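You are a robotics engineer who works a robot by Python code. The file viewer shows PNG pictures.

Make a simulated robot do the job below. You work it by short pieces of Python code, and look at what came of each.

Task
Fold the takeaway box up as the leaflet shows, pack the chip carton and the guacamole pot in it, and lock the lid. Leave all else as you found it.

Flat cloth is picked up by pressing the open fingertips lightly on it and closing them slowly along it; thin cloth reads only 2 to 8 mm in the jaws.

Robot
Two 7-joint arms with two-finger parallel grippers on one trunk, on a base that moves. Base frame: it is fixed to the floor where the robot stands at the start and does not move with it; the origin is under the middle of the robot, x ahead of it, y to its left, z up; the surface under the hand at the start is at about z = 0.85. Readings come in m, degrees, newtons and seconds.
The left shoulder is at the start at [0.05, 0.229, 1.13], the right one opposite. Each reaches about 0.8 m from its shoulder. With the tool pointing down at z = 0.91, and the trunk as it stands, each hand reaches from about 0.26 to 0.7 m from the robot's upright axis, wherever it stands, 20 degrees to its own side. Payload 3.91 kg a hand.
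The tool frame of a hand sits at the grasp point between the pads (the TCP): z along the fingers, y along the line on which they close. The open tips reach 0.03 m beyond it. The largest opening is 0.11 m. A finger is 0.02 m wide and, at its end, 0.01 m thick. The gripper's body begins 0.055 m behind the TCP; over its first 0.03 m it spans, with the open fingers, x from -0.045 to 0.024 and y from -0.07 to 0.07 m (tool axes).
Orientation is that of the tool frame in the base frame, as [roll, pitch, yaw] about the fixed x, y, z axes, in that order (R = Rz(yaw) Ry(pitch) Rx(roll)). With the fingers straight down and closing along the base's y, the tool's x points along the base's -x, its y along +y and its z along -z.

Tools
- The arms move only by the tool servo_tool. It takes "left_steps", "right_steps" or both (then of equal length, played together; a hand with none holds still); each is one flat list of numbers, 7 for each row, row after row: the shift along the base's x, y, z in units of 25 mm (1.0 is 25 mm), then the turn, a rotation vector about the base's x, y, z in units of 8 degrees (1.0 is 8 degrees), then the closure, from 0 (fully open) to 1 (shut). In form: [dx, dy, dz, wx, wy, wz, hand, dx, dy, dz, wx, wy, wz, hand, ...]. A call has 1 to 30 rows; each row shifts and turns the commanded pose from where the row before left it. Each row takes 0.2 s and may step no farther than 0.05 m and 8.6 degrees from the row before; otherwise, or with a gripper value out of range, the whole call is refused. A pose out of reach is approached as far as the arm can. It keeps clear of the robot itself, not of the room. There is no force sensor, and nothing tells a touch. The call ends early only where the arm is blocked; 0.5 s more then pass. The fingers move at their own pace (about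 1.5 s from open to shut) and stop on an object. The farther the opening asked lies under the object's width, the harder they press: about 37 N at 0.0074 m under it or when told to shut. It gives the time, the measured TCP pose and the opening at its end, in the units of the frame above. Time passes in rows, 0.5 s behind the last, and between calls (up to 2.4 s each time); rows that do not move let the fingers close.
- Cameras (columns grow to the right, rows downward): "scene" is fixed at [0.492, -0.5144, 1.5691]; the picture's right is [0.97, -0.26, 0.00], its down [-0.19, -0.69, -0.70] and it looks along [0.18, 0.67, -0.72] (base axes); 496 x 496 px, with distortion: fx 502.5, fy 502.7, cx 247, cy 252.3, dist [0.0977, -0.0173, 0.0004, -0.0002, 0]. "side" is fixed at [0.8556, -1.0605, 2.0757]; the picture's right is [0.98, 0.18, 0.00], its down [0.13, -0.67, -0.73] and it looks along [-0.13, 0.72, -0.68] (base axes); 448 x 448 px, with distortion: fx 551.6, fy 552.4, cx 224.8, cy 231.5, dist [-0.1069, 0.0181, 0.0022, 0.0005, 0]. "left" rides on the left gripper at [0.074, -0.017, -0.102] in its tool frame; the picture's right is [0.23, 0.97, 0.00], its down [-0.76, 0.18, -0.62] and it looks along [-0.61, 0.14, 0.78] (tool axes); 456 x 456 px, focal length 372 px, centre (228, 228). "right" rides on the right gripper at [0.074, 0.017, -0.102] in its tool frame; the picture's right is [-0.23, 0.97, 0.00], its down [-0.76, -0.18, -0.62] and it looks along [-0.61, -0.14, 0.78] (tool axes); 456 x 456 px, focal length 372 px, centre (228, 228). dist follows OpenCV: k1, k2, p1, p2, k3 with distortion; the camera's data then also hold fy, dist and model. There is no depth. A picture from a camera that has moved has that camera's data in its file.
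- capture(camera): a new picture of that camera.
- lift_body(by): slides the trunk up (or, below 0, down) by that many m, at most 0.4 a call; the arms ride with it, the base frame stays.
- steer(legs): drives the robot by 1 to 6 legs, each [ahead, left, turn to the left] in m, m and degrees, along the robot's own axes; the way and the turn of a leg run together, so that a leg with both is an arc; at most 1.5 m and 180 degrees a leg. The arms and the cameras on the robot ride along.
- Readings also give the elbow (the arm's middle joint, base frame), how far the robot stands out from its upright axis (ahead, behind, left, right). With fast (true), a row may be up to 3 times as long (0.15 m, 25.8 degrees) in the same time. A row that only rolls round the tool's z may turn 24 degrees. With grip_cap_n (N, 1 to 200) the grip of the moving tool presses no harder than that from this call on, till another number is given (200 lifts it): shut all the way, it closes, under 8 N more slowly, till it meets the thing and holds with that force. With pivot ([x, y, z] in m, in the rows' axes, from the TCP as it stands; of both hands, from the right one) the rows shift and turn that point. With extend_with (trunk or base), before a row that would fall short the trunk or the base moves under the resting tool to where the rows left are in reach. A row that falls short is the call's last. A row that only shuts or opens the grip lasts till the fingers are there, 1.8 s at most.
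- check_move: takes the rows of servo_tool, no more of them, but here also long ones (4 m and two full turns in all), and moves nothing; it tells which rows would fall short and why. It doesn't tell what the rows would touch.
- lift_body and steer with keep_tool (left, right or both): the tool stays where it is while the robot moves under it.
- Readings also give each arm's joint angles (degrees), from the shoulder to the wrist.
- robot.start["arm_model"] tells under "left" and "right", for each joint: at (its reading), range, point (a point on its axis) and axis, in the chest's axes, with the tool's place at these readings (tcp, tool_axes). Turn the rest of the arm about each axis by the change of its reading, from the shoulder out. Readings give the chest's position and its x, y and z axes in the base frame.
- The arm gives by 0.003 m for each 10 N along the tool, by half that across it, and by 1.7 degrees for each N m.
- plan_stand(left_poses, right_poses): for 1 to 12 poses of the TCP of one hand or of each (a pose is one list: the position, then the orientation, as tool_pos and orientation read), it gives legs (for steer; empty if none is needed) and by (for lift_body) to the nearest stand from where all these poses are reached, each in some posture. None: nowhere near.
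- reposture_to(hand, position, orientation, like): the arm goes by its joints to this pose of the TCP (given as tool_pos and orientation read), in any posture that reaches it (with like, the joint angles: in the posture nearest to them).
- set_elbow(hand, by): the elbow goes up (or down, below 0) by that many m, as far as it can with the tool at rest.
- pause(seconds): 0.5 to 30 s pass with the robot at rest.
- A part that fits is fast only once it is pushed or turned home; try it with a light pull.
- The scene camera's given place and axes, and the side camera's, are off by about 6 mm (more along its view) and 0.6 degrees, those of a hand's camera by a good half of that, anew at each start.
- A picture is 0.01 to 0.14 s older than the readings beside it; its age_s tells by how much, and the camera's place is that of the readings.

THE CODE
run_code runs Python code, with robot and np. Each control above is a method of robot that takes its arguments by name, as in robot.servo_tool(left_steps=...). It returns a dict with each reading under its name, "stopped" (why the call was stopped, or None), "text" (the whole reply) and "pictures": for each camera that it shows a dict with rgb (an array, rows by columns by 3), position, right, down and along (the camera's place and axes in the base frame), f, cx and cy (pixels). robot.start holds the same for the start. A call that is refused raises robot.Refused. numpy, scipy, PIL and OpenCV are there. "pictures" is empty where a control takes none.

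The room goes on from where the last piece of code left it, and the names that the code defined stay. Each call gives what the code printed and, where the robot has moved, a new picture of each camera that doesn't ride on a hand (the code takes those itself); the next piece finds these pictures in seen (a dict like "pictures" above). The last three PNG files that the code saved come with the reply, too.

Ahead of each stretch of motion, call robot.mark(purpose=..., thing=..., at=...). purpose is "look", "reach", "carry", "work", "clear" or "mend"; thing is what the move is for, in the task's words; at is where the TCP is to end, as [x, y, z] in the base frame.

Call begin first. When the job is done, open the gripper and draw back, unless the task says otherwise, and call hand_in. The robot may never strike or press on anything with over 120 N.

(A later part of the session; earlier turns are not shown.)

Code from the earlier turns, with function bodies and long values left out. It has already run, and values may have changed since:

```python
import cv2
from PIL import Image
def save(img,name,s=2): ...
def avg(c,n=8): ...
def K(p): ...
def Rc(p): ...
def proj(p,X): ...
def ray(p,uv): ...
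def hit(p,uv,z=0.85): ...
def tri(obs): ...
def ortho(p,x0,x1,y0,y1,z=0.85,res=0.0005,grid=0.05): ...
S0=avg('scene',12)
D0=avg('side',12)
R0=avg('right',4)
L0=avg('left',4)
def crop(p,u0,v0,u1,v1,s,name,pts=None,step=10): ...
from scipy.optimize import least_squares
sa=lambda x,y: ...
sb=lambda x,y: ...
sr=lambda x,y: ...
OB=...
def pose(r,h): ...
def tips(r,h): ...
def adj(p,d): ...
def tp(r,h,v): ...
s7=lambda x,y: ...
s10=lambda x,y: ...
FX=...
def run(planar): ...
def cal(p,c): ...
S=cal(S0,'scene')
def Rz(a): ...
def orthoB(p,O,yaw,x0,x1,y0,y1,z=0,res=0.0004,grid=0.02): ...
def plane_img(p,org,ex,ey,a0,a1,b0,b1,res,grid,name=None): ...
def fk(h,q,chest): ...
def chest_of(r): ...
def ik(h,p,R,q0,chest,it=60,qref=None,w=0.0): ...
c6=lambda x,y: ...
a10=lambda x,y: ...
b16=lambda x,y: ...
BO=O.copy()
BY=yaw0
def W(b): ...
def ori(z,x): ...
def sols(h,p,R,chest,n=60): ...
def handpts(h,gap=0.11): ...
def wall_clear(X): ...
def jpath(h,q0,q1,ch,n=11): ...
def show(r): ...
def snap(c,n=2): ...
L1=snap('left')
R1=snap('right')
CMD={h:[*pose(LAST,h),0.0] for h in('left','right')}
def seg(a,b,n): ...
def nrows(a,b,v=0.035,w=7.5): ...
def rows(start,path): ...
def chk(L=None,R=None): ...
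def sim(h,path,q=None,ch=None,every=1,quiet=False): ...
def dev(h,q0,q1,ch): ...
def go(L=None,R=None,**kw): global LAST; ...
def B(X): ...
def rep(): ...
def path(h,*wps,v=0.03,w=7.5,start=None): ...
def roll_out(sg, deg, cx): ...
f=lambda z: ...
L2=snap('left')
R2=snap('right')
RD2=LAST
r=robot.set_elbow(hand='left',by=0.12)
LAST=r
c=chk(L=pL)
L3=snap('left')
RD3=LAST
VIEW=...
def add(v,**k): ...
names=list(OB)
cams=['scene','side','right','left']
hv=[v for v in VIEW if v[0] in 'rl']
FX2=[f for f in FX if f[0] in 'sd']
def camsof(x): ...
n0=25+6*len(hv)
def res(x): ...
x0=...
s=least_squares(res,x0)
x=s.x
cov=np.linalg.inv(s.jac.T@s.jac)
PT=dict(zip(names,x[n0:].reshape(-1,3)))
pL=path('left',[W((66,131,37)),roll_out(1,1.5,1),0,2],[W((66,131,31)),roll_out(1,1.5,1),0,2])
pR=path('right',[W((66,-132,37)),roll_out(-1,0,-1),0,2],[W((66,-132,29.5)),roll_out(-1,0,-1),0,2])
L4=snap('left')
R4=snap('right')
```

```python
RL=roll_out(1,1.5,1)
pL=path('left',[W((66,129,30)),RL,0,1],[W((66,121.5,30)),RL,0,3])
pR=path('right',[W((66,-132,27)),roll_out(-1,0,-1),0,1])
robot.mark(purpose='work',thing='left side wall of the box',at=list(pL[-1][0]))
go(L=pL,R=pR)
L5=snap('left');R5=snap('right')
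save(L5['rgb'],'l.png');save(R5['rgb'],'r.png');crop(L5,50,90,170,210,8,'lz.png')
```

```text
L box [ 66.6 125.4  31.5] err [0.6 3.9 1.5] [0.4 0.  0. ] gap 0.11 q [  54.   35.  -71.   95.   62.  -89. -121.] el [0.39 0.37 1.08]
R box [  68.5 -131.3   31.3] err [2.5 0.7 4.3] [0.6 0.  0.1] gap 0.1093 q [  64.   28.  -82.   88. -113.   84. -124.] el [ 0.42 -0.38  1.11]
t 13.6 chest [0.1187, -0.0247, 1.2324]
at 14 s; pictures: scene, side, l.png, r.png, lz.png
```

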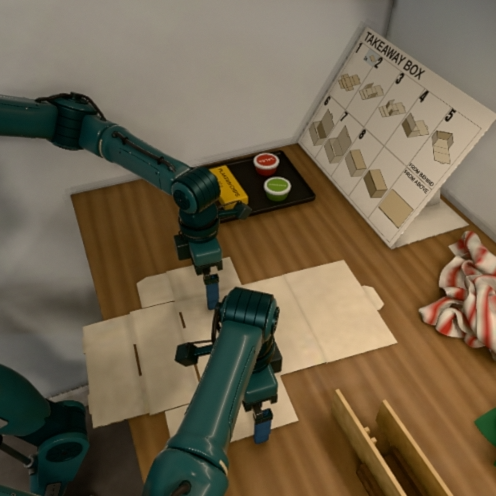

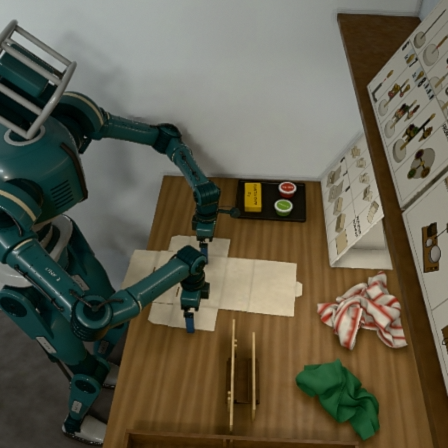

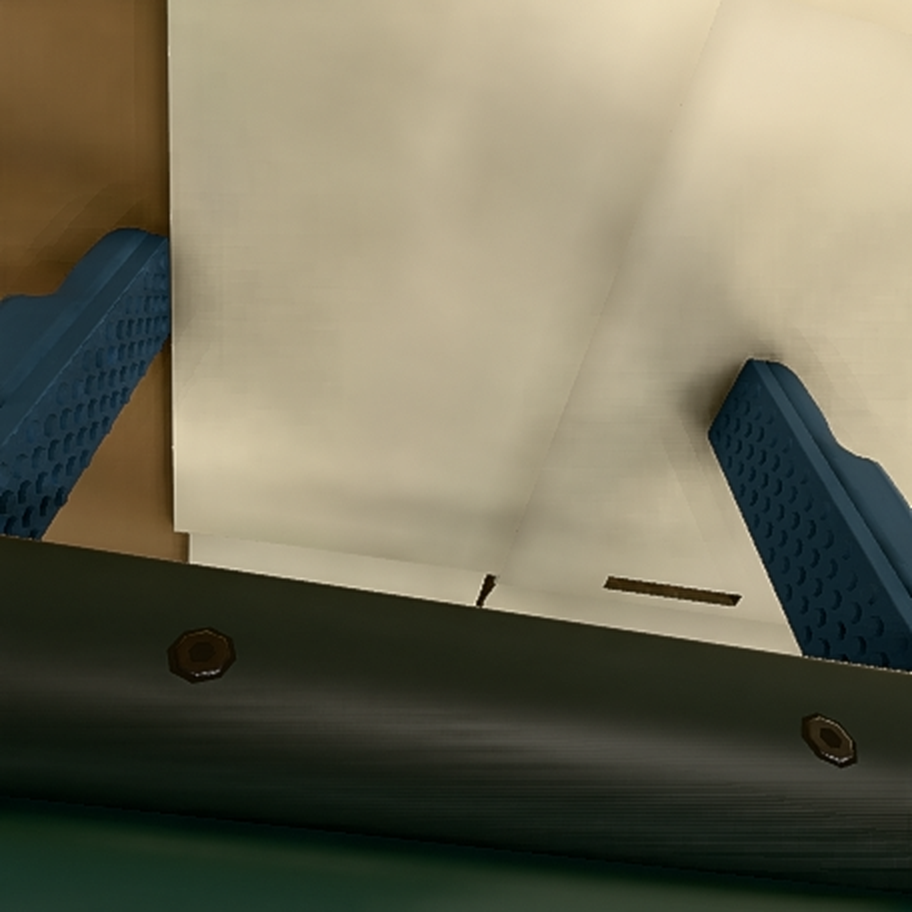

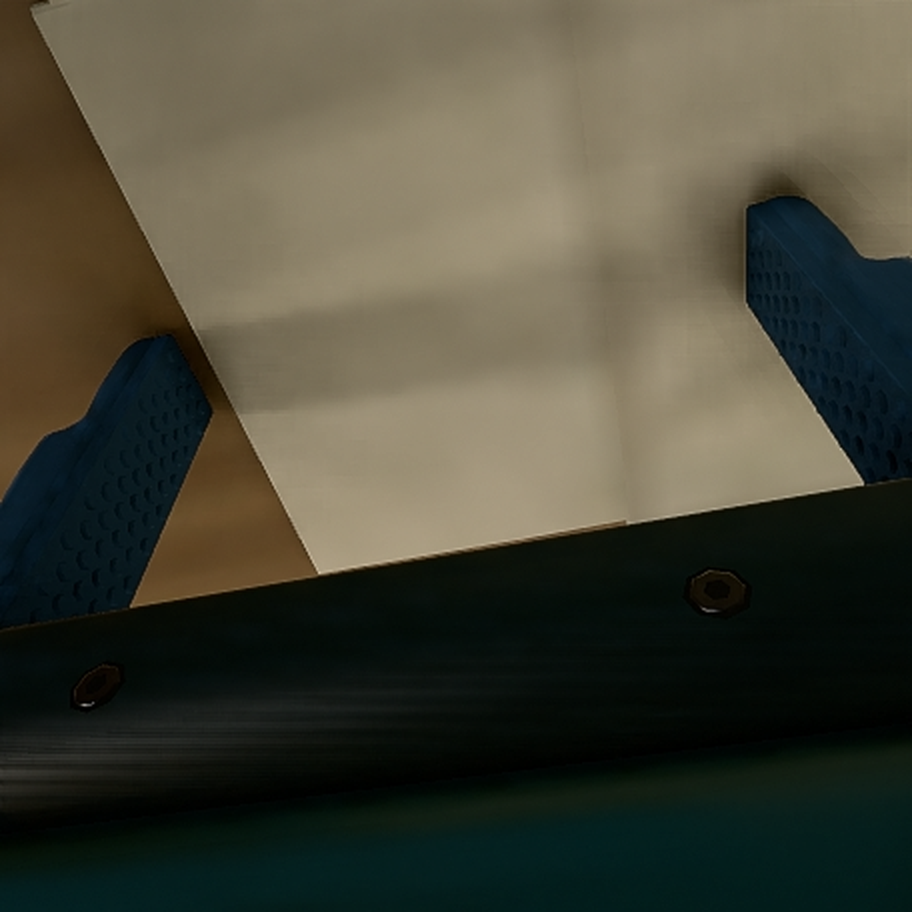

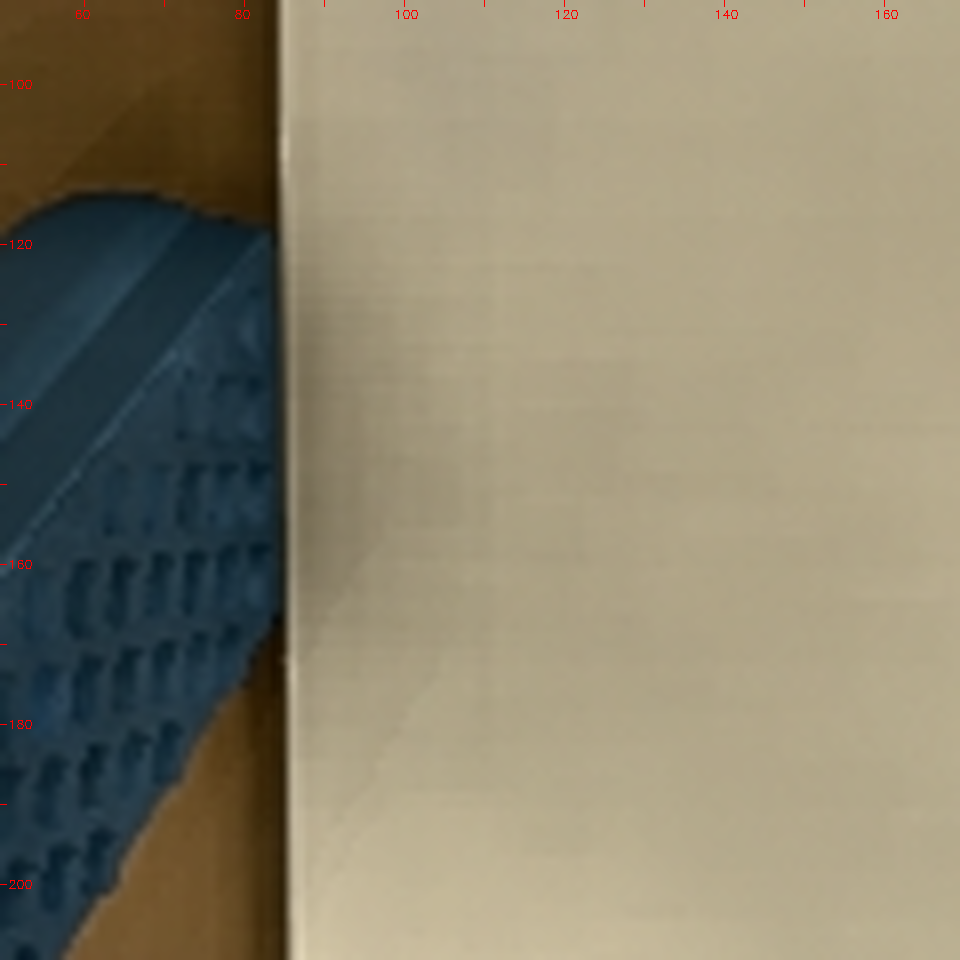

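```python
def at(b,R,v,c=0.0,n=None):
    o=[W(b)-R@(np.array(v,float)/1000),R,c]
    return o+[n] if n else o
def wall_pose(sg,cx,x,r,th,tilt,gap=110,n=1,cy=101,cz=0.3):
    R=roll_out(sg,tilt,cx);t=np.radians(th);s=np.sign((R[:,1]@Rz(BY)[:,1])*sg)
    return at((x,sg*(cy+r*np.cos(t)),cz+r*np.sin(t)),R,(0,s*gap/2,30),1-gap/110,n)
pL=path('left',*[wall_pose(1,1,66,75,th,1.5) for th in (2,5,10,16,22,28,35)])
print([B(p[0]).round(1) for p in pL])
robot.mark(purpose='work',thing='left side wall of the box',at=list(pL[-1][0]))
go(L=pL)
L6=snap('left');save(L6['rgb'],'l.png')
```

```text
[array([ 66. , 121.8,  34.3]), array([ 66. , 121.5,  38.3]), array([ 66. , 120.7,  44.8]), array([ 66. , 118.9,  52.4]), array([ 66. , 116.3,  59.8]), array([ 66. , 113. ,  66.9]), array([ 66. , 108.2,  74.7])]
L box [ 65.9 107.5  76.3] err [-0.1 -0.7  1.6] [-0.2 -0.2 -0.1] gap 0.11 q [  58.   34.  -69.   98.   65.  -94. -118.] el [0.4  0.36 1.1 ]
R box [  68.5 -131.4   31.2] err [2.5 0.6 4.2] [0.6 0.  0.1] gap 0.1094 q [  64.   28.  -82.   88. -113.   84. -124.] el [ 0.42 -0.38  1.11]
t 15.6 chest [0.12, -0.0256, 1.2325]
at 16 s; pictures: scene, side, l.png
```

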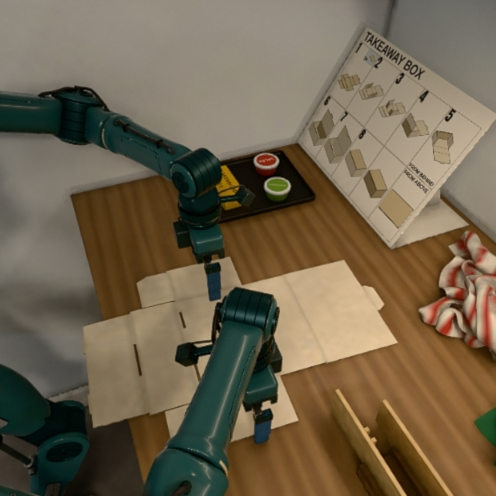

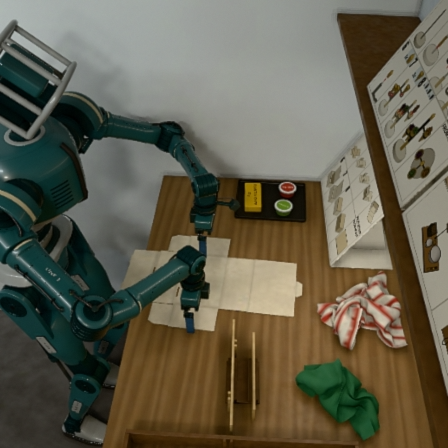

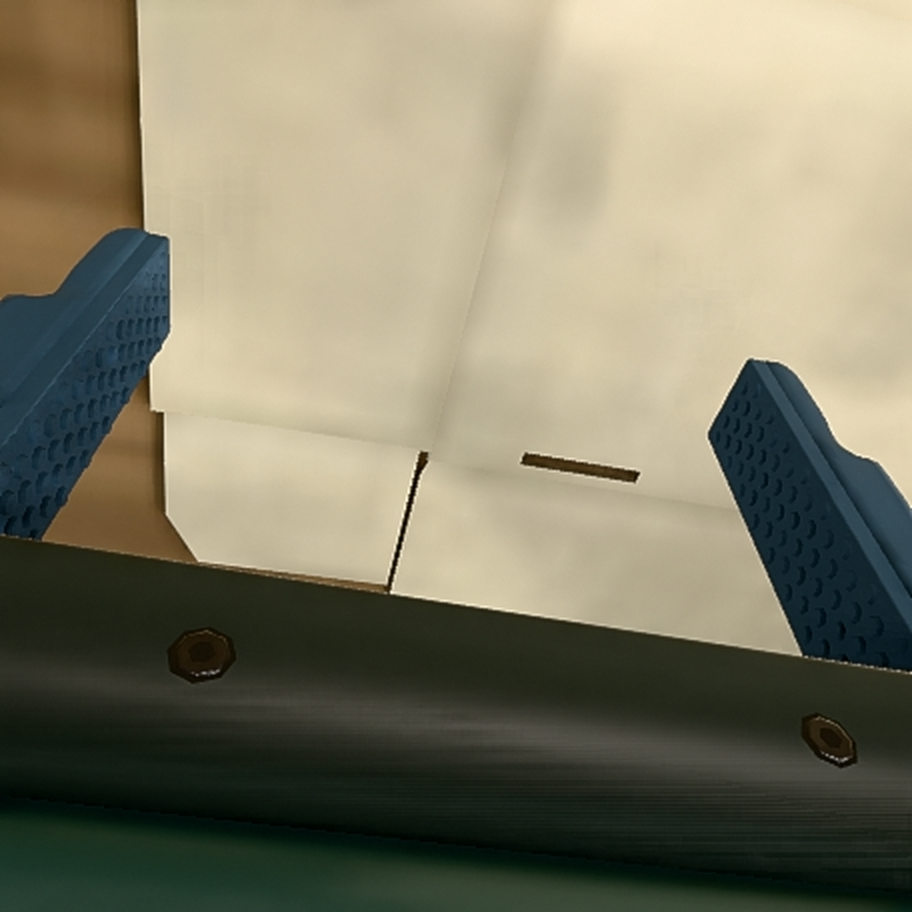

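```python
S2=cal(avg('scene',6),'scene');D2=cal(avg('side',6),'side')
l6=cal(L6,'left')
for n,uv in dict(A10=(150,410),SLp=(523,458),SLm=(638,477),earc=(165,512),earin=(391,592)).items(): print(n,B(hit(l6,sr(*uv),0.8533)).round(1))
a=orthoB(S2,np.r_[BO[:2],.8535],BY,-.2,.38,-.2,.2,res=.0005);b=orthoB(cal(S0,'scene'),np.r_[BO[:2],.8535],BY,-.2,.38,-.2,.2,res=.0005)
Image.fromarray(np.stack([a[...,1],b[...,1],b[...,1]],-1)).save('a.png')
Image.fromarray(orthoB(l6,np.r_[BO[:2],.8533],BY,-.08,.16,0.03,.22,res=.00025,grid=.01)).save('b.png')
crop(S2,170,200,260,310,10,'c.png')
```

```text
A10 [  1.4 181.5   2.1]
SLp [ 5.9 74.8  2.1]
SLm [ 5.8 38.2  2.1]
earc [-37.5 178.1   2.1]
earin [-60.7 103.1   2.1]
at 16 s; pictures: a.png, b.png, c.png
```

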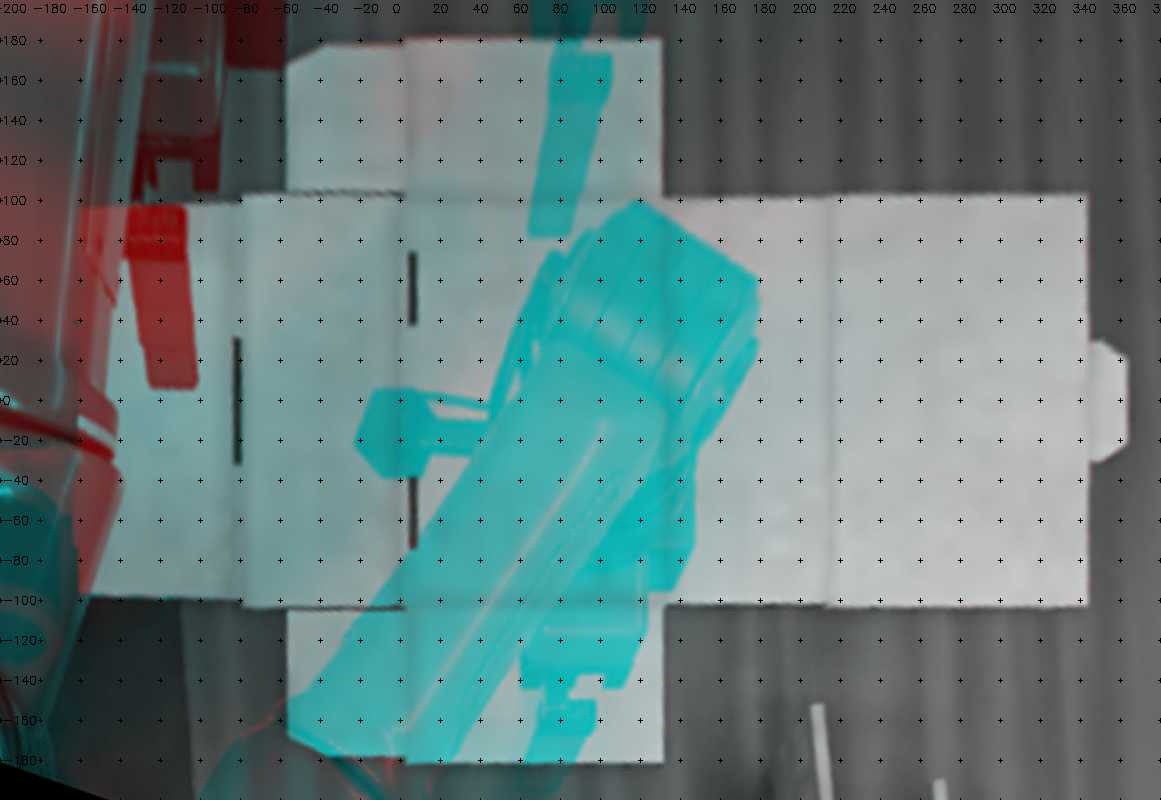

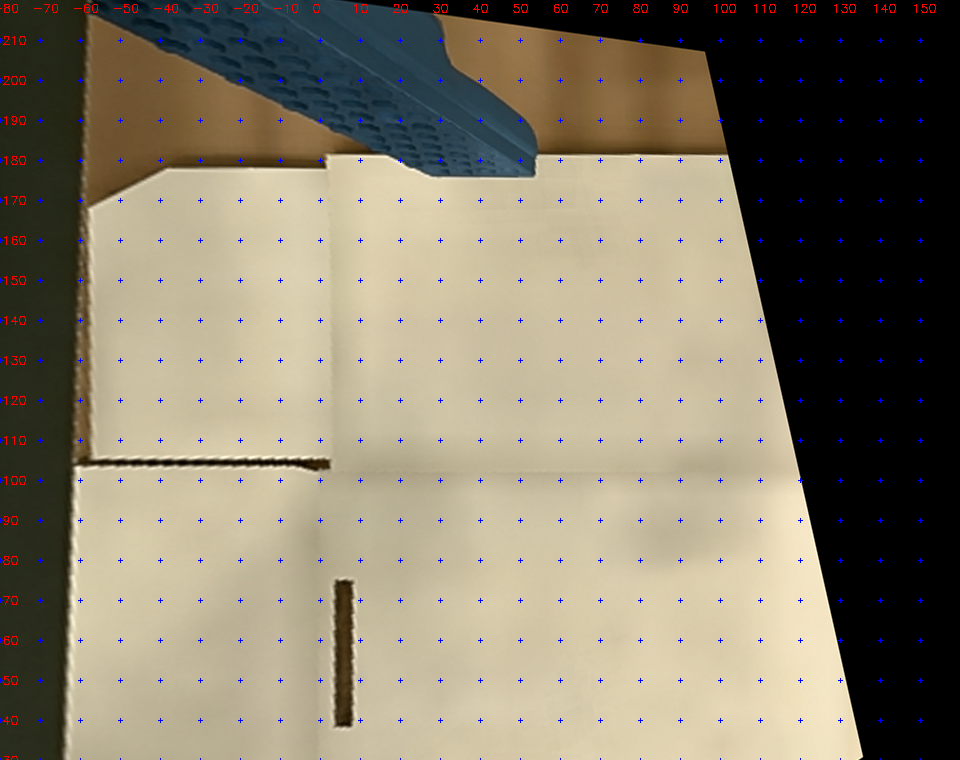

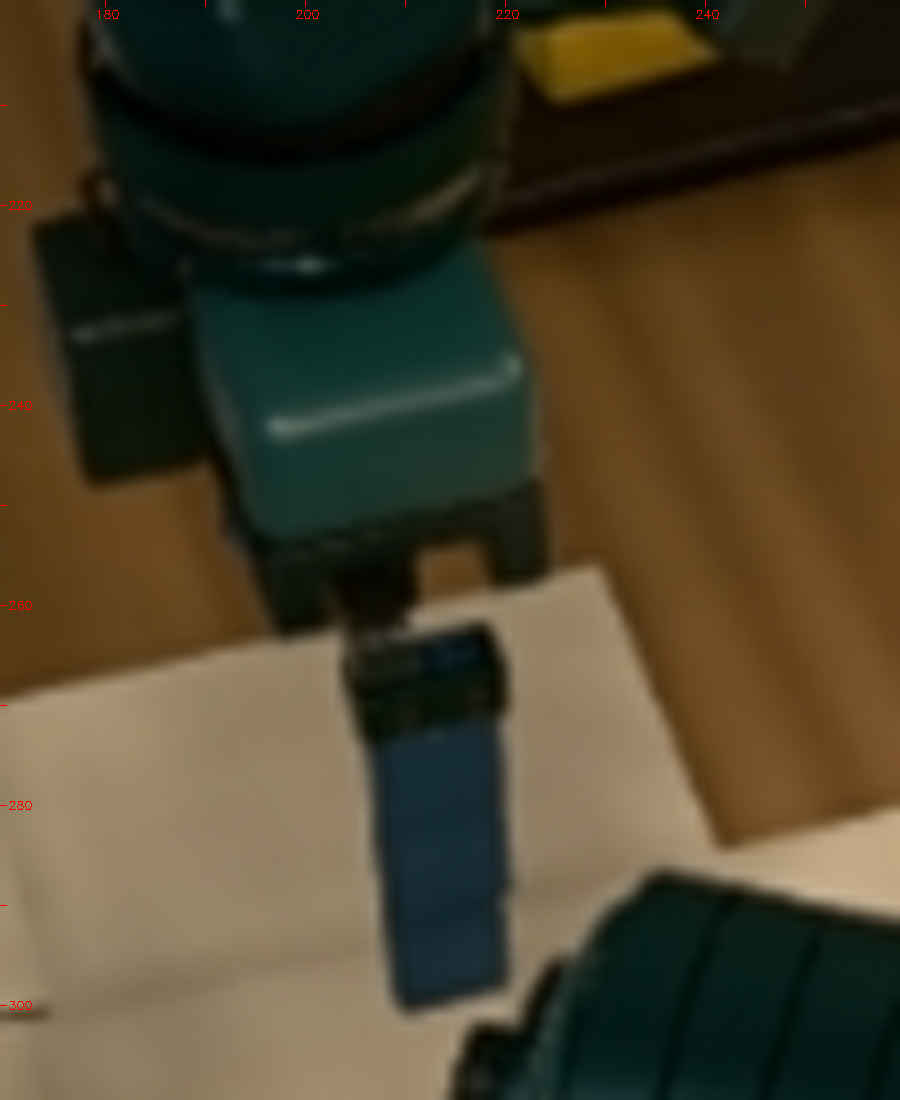

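```python
from scipy.ndimage import map_coordinates,gaussian_filter
def edge_pts(p,segs,rng=4,n=12,mask=None):
    g=gaussian_filter(p['rgb'].astype(float)[...,2]**1.0,0.6);out=[]
    for k,(A,Bp) in enumerate(segs):
        for s in np.linspace(.12,.88,n):
            X=A+(Bp-A)*s;uv=proj(p,X);d=proj(p,X+(Bp-A)*1e-3)-uv;d/=np.linalg.norm(d);nr=np.array([-d[1],d[0]])
            if not(6<uv[0]<g.shape[1]-6 and 6<uv[1]<g.shape[0]-6):continue
            if mask is not None and mask[int(uv[1]),int(uv[0])]:continue
            t=np.arange(-rng,rng+.01,.1);v=np.mean([map_coordinates(g,[uv[1]+t*nr[1]+e*d[1],uv[0]+t*nr[0]+e*d[0]],order=3,prefilter=False) for e in(-1,0,1)],0)
            gr=np.gradient(v,t);i=np.argmax(gr)
            if gr[i]>8 and 2<i<len(t)-3: out.append((k,s,uv+t[i]*nr,nr))
    return out
def hmask(p,h):
    m=np.zeros(p['rgb'].shape[:2],np.uint8)
    polys=[[(0,296),(120,226),(172,234),(172,338),(45,540),(0,540)],[(0,535),(912,672),(912,912),(0,912)],[(750,357),(785,360),(912,480),(912,680),(800,660),(706,436)]] if h=='left' else [[(0,490),(140,335),(175,335),(213,411),(130,612),(0,632)],[(0,628),(912,476),(912,912),(0,912)],[(747,205),(795,194),(912,256),(912,480),(865,488),(747,305)]]
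    for q in polys: cv2.fillPoly(m,[np.int32(np.array(q)/2)],1)
    return cv2.dilate(m,np.ones((9,9),np.uint8))
def polysegs(P): return [(W(P[i]),W(P[i+1])) for i in range(len(P)-1)]
zt=2.3
def segsL(m):
    ye,xa,s0,s1,s2,s3=m
    return polysegs([(-37,ye-3.3,zt),(xa,ye-3.3,zt),(xa,ye,zt),(131,ye,zt),(131,102,zt)])+polysegs([(s0,s2,zt),(s1,s2,zt),(s1,s3,zt),(s0,s3,zt),(s0,s2,zt)])
m0=(180.4,2.2,3.9,8.4,38,74.2)
def pnp(p,h,segs,sp=.003,sr_=.0015):
    d=np.zeros(6);mk=hmask(p,h)
    for rng in(9,4,3):
        E=edge_pts(adj(p,d),segs,rng,mask=mk)
        f=lambda d:np.r_[[(proj(adj(p,d),segs[k][0]+(segs[k][1]-segs[k][0])*s)-uv)@nr/.5 for k,s,uv,nr in E],d[:3]/sp,d[3:]/sr_]
        s=least_squares(f,d,loss='soft_l1');d=s.x
    return adj(p,d),len(E),np.median(np.abs(s.fun))
for nm,p in(('L2',L2),('L3',L3),('L4',L4),('L5',L5),('L6',L6)):
    pc=cal(p,'left');best=None
    for sg in (1,-1):
        sgs=[s_[::sg] for s_ in segsL(m0)]
        q,n,e=pnp(pc,'left',sgs)
        if best is None or n>best[1]:best=(q,n,e,sg)
    q=best[0]
    Rt=Rc(p).T@np.array([[.227,.974,0],[-.7603,.1776,-.6248],[-.6086,.1414,.7808]]);tcp=p['position']-Rt@np.array([.074,-.017,-.102])
    dR=Rc(q).T@Rc(pc);tcp2=q['position']+dR@(tcp-pc['position']);Rt2=dR@Rt
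    print(nm,best[1:],'read',B(tcp).round(1),'pnp',B(tcp2).round(1),'outer tip',B(tcp2+Rt2@[0,-.055,.03]).round(1),'inner',B(tcp2+Rt2@[0,.06,.03]).round(1))
```

```text
L2 (88, np.float64(0.38928794835504693), 1) read [ 90.  125.4 109.2] pnp [ 89.6 124.2 109.6] outer tip [ 97.5 179.5  81.1] inner [97.3 64.5 80.1]
L3 (80, np.float64(0.22923937795247928), 1) read [ 65.2 131.9  48.6] pnp [ 65.5 132.1  48.5] outer tip [ 65.6 186.4  17.2] inner [65.3 71.4 20. ]
L4 (73, np.float64(0.23290773820266622), 1) read [ 66.9 131.1  32.9] pnp [ 65.6 131.7  32.1] outer tip [ 65.6 185.9   0.8] inner [65.7 70.9  3.6]
L5 (69, np.float64(0.21301691133539602), 1) read [ 66.9 125.3  31.2] pnp [ 64.5 125.4  30.8] outer tip [ 64.5 179.8  -0.3] inner [64.7 64.8  2. ]
L6 (77, np.float64(0.38672690385210085), 1) read [ 64.4 108.6  75.7] pnp [ 64.4 107.9  75.4] outer tip [ 64.6 162.   43.8] inner [64.4 47.  47.1]
at 16 s; pictures: none, as the robot has not moved
```

```python
CMD['left'][0]=CMD['left'][0]+Rz(BY)@np.array([0,-.0004,.0014])
RL=roll_out(1,2.2,1)
pL=path('left',[W((66,126,52)),RL,0,1],[W((66,128,38)),RL,0,1],[W((66,127.5,29.5)),RL,0,2],[W((66,123,29.5)),RL,0,2])
robot.mark(purpose='mend',thing='left side wall of the box',at=list(pL[-1][0]))
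go(L=pL)
def lzoom(p,box=(50,90,170,210),s=4):
    return cv2.resize(p['rgb'][box[1]:box[3],box[0]:box[2]],None,fx=s,fy=s,interpolation=cv2.INTER_CUBIC)
La=snap('left',1);Ra=snap('right',1)
def lpnp(p,segs=None):
    pc=cal(p,'left');q,n,e=pnp(pc,'left',segs or segsL(m0))
    Rt=Rc(p).T@np.array([[.227,.974,0],[-.7603,.1776,-.6248],[-.6086,.1414,.7808]]);tcp=p['position']-Rt@np.array([.074,-.017,-.102])
    dR=Rc(q).T@Rc(pc);tcp2=q['position']+dR@(tcp-pc['position']);Rt2=dR@Rt
    print(n,round(e,2),'read',B(tcp).round(1),'pnp',B(tcp2).round(1),'outer tip',B(tcp2+Rt2@[0,-.055,.03]).round(1),'inner',B(tcp2+Rt2@[0,.06,.03]).round(1))
lpnp(La)
pL=path('left',[W((66,123,33)),RL,0,1],[W((66,123,39)),RL,0,1])
robot.mark(purpose='work',thing='left side wall of the box',at=list(pL[-1][0]))
go(L=pL)
Lb=snap('left',1);Rb=snap('right',1);lpnp(Lb)
Image.fromarray(np.hstack([lzoom(La,s=6),lzoom(Lb,s=6)])).save('z.png');save(np.hstack([La['rgb'],Lb['rgb']]),'l.png');save(np.hstack([Ra['rgb'],Rb['rgb']]),'r.png')
```

```text
L box [ 67.5 125.5  29.7] err [1.5 2.5 0.2] [ 0.8 -0.1  0.1] gap 0.11 q [  54.   35.  -71.   95.   62.  -88. -122.] el [0.39 0.37 1.08]
R box [  68.6 -131.1   31.3] err [2.6 0.9 4.3] [0.6 0.  0.1] gap 0.1094 q [  64.   28.  -82.   88. -113.   84. -124.] el [ 0.42 -0.38  1.11]
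t 17.3 chest [0.1199, -0.0252, 1.2325]
69 0.29 read [ 66.6 125.8  29.5] pnp [ 64.8 125.4  30. ] outer tip [ 64.8 179.6  -1.5] inner [65.  64.6  1.6]
L box [ 66.5 125.4  38.1] err [ 0.5  2.4 -0.9] [ 0.6  0.1 -0.1] gap 0.11 q [  55.   36.  -70.   96.   63.  -89. -121.] el [0.39 0.37 1.09]
R box [  68.6 -131.1   31.2] err [2.6 0.9 4.2] [0.6 0.  0.1] gap 0.1098 q [  64.   28.  -82.   88. -113.   84. -124.] el [ 0.42 -0.38  1.11]
t 18.1 chest [0.12, -0.0252, 1.2325]
58 0.2 read [ 66.6 124.9  38.4] pnp [ 63.5 124.2  35.7] outer tip [ 63.5 178.3   4.1] inner [63.5 63.3  7.5]
at 18 s; pictures: scene, side, z.png, l.png, r.png
```

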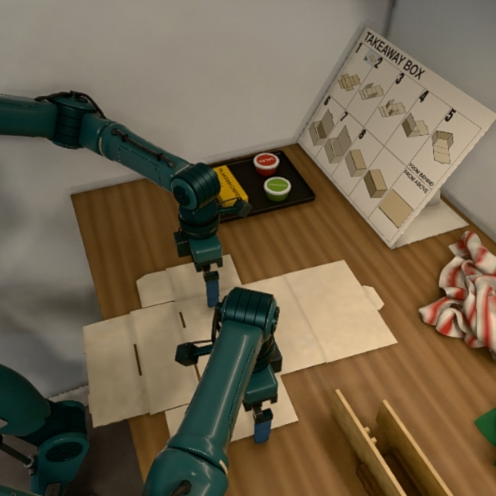

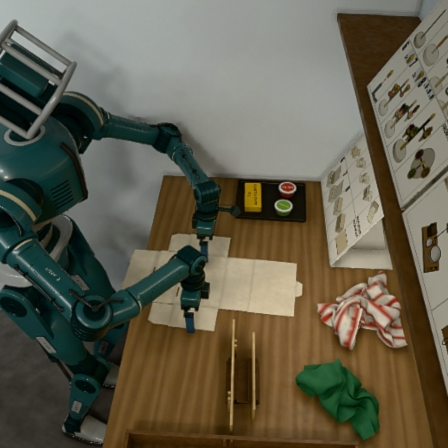

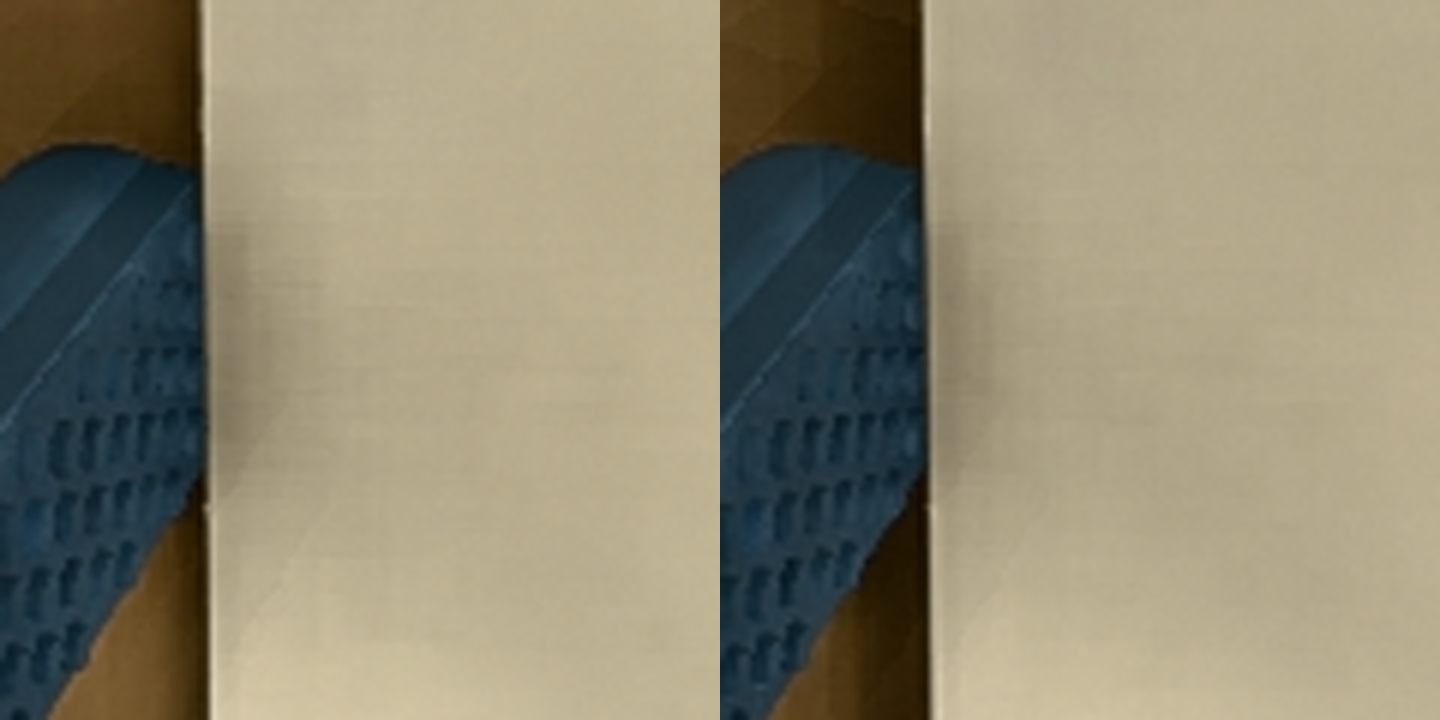

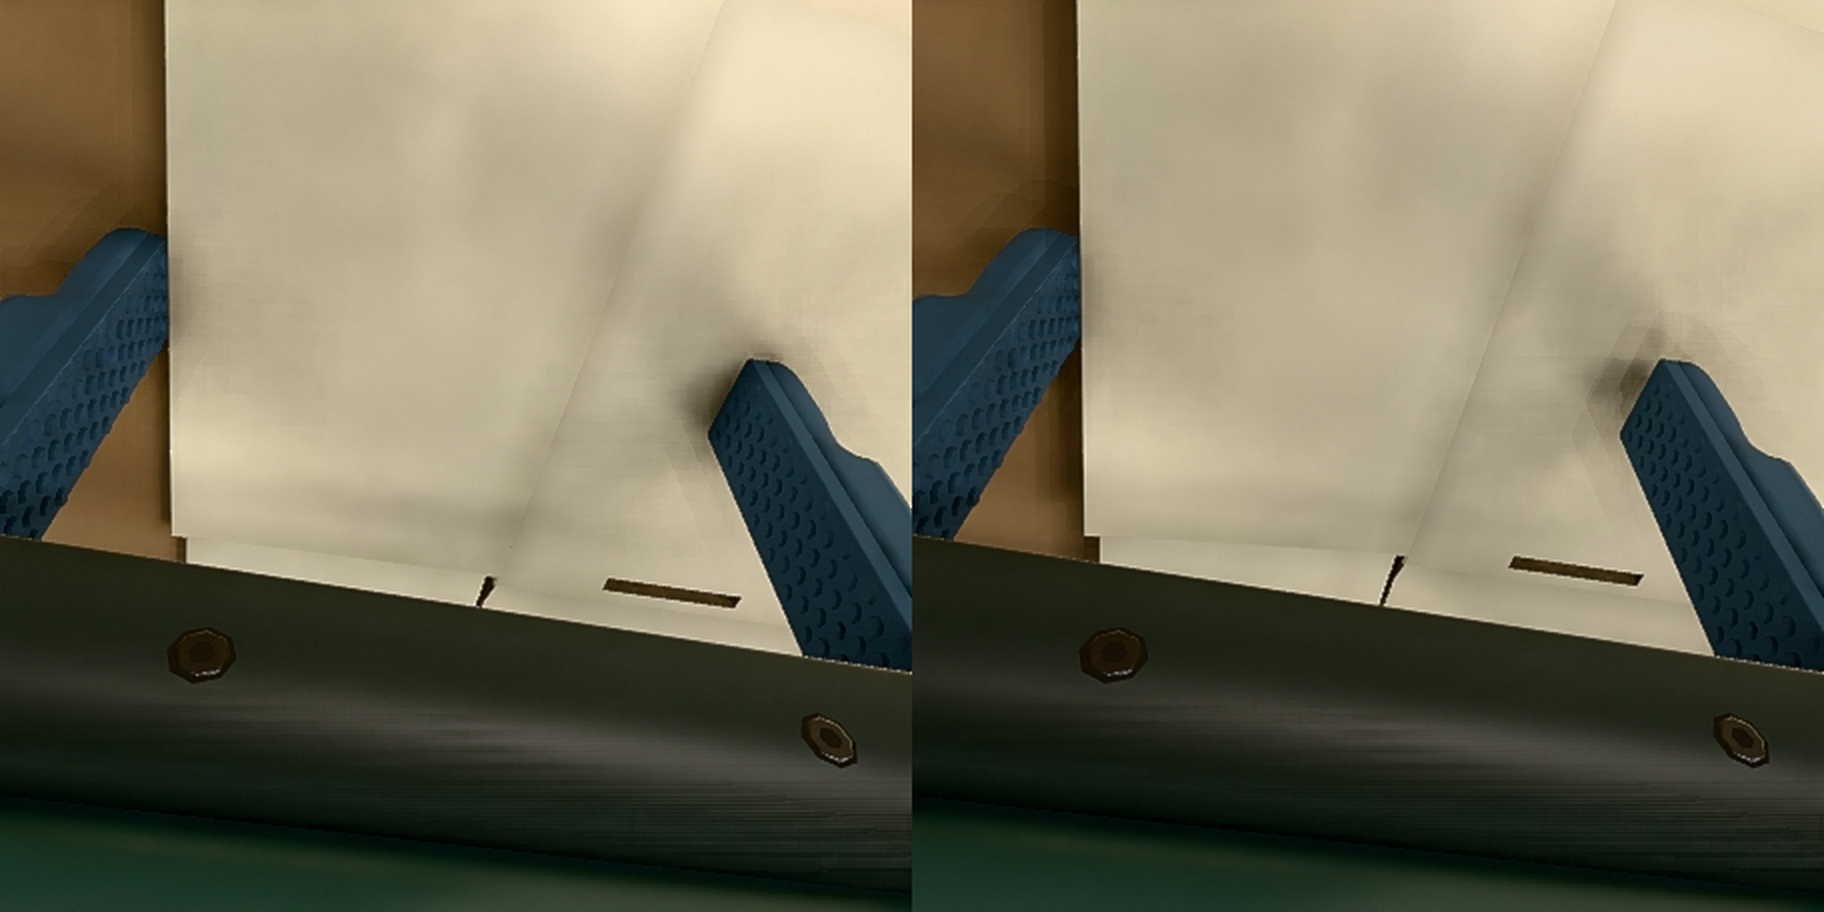

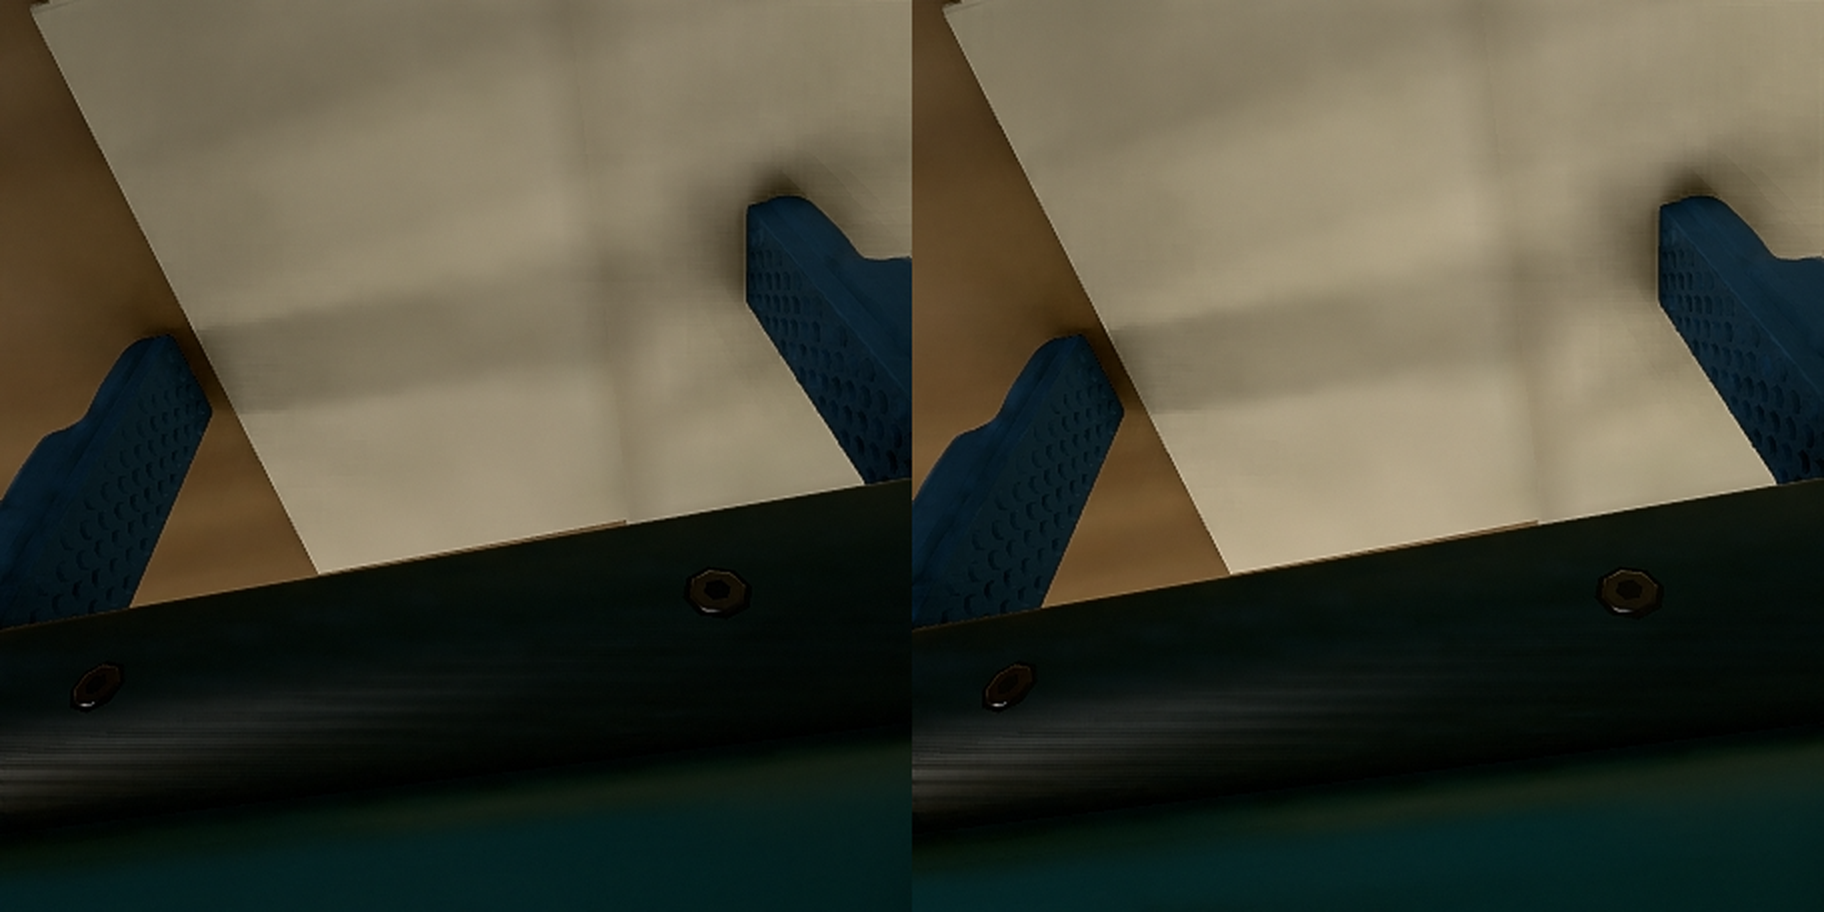

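```python
Lc=snap('left',1)
print(np.abs(Lc['rgb'].astype(int)-Lb['rgb']).mean(),np.abs(La['rgb'].astype(int)-Lb['rgb']).mean())
d=lambda A,Bq:np.abs(A['rgb'][230:275,70:260].astype(int)-Bq['rgb'][230:275,70:260]).mean()
print(d(Lc,Lb),d(La,Lb))
if d(Lc,Lb)<0.6*d(La,Lb):
    pL=path('left',*[wall_pose(1,1,66,r_,th,2.2,cy=100.5,cz=0.3) for th,r_ in ((10,76),(17,75.7),(25,75.3),(33,75),(41,74.6),(49,74.3),(58,74))])
    robot.mark(purpose='work',thing='left side wall of the box',at=list(pL[-1][0]))
    go(L=pL)
Ld=snap('left',1);Rd=snap('right',1);save(np.hstack([Lc['rgb'],Ld['rgb']]),'l.png')
```

```text
4.905002821380938 6.105535677644403
6.922456140350877 7.927134502923977
at 18 s; pictures: l.png
```

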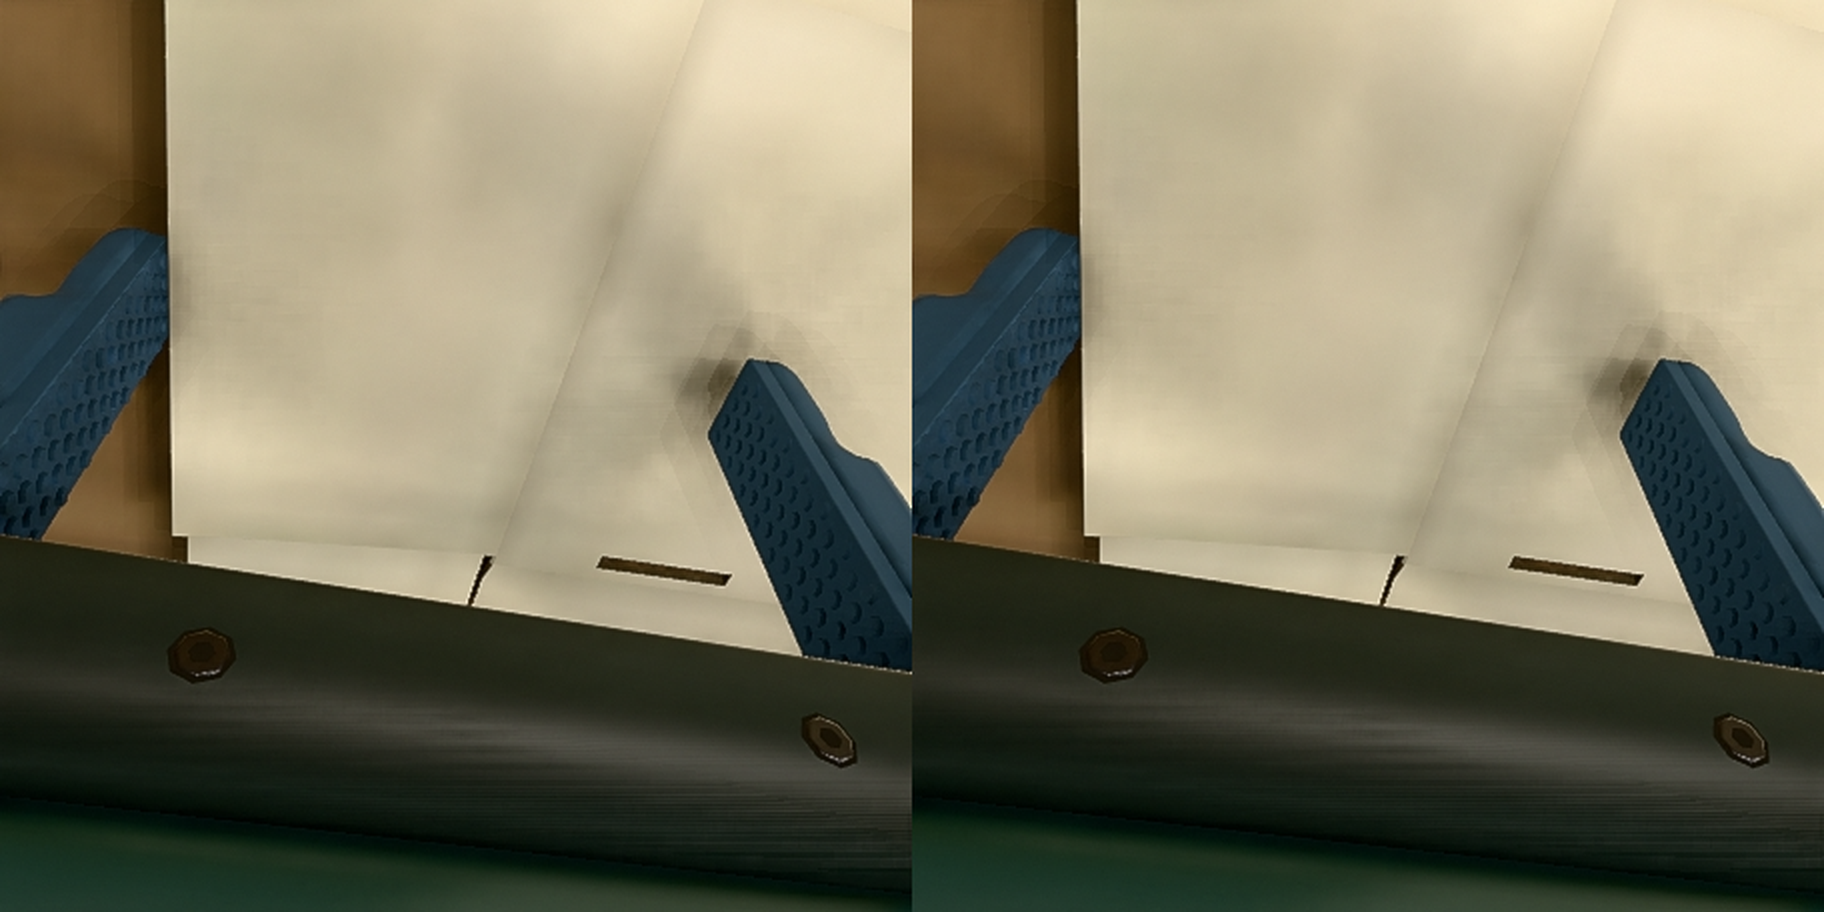

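```python
pL=path('left',*[wall_pose(1,1,66,r_,th,2.2,cy=100.5,cz=0.3) for th,r_ in ((10,76),(17,75.7),(25,75.3),(33,75),(41,74.6),(49,74.3),(58,74))])
robot.mark(purpose='work',thing='left side wall of the box',at=list(pL[-1][0]))
go(L=pL)
Ld=snap('left',1);Rd=snap('right',1);save(np.hstack([Ld['rgb'],Rd['rgb']]),'l.png')
```

```text
L box [66.6 87.8 93.9] err [ 0.6  1.9 -1.2] [ 0.9  0.  -0.1] gap 0.11 q [  60.   30.  -68.   98.   66.  -97. -116.] el [0.41 0.35 1.1 ]
R box [  68.6 -131.5   31.2] err [2.6 0.5 4.2] [0.5 0.1 0.2] gap 0.1096 q [  64.   28.  -82.   88. -113.   84. -124.] el [ 0.42 -0.38  1.11]
t 19.9 chest [0.12, -0.0254, 1.2325]
at 20 s; pictures: scene, side, l.png
```

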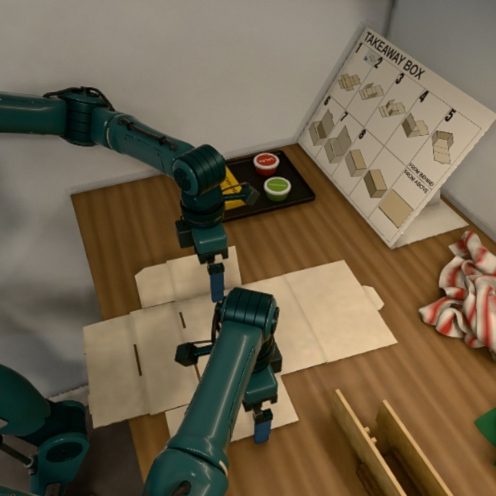

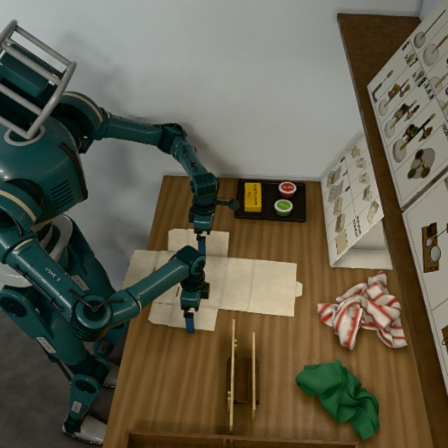

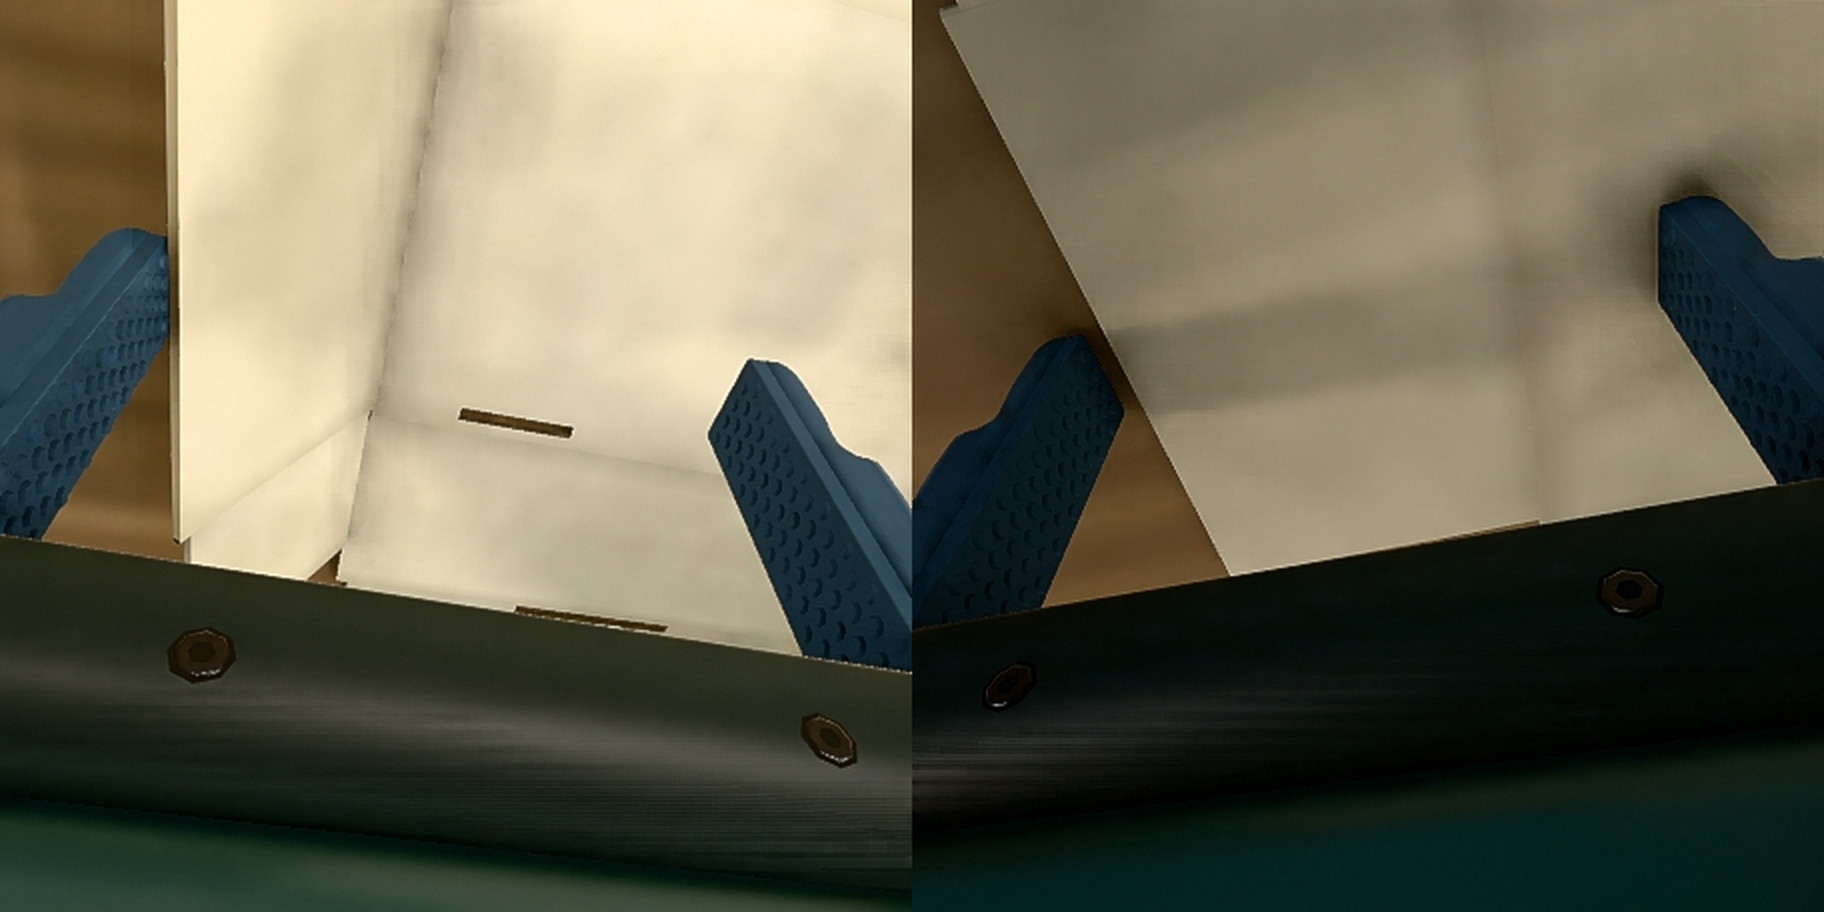

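```python
def hitplane(p,uv,ax,val):
    o=B(p['position']);d=Rz(BY).T@ray(p,uv);return o+d*(val-o[ax])/d[ax]
ld=cal(Ld,'left')
print('slot',hitplane(ld,sr(460,413),2,2.3).round(1),hitplane(ld,sr(572,432),2,2.3).round(1))
print('corner in/out',hitplane(ld,sr(179,542),0,2.2).round(1),hitplane(ld,sr(173,540),0,2.2).round(1))
print('crease',hitplane(ld,sr(381,380),2,2.3).round(1),hitplane(ld,sr(452,5),2,2.3).round(1))
S3=cal(avg('scene',4),'scene');D3=cal(avg('side',4),'side')
crop(S3,125,235,255,325,10,'a.png');crop(Ld,60,100,220,300,6,'b.png')
```

```text
slot [ 8.2 74.1  2.3] [ 8.3 37.3  2.3]
corner in/out [  2.2 142.4  66.5] [  2.2 143.9  66.2]
crease [ 15.1 100.1   2.3] [115.1 100.4   2.3]
at 20 s; pictures: a.png, b.png
```

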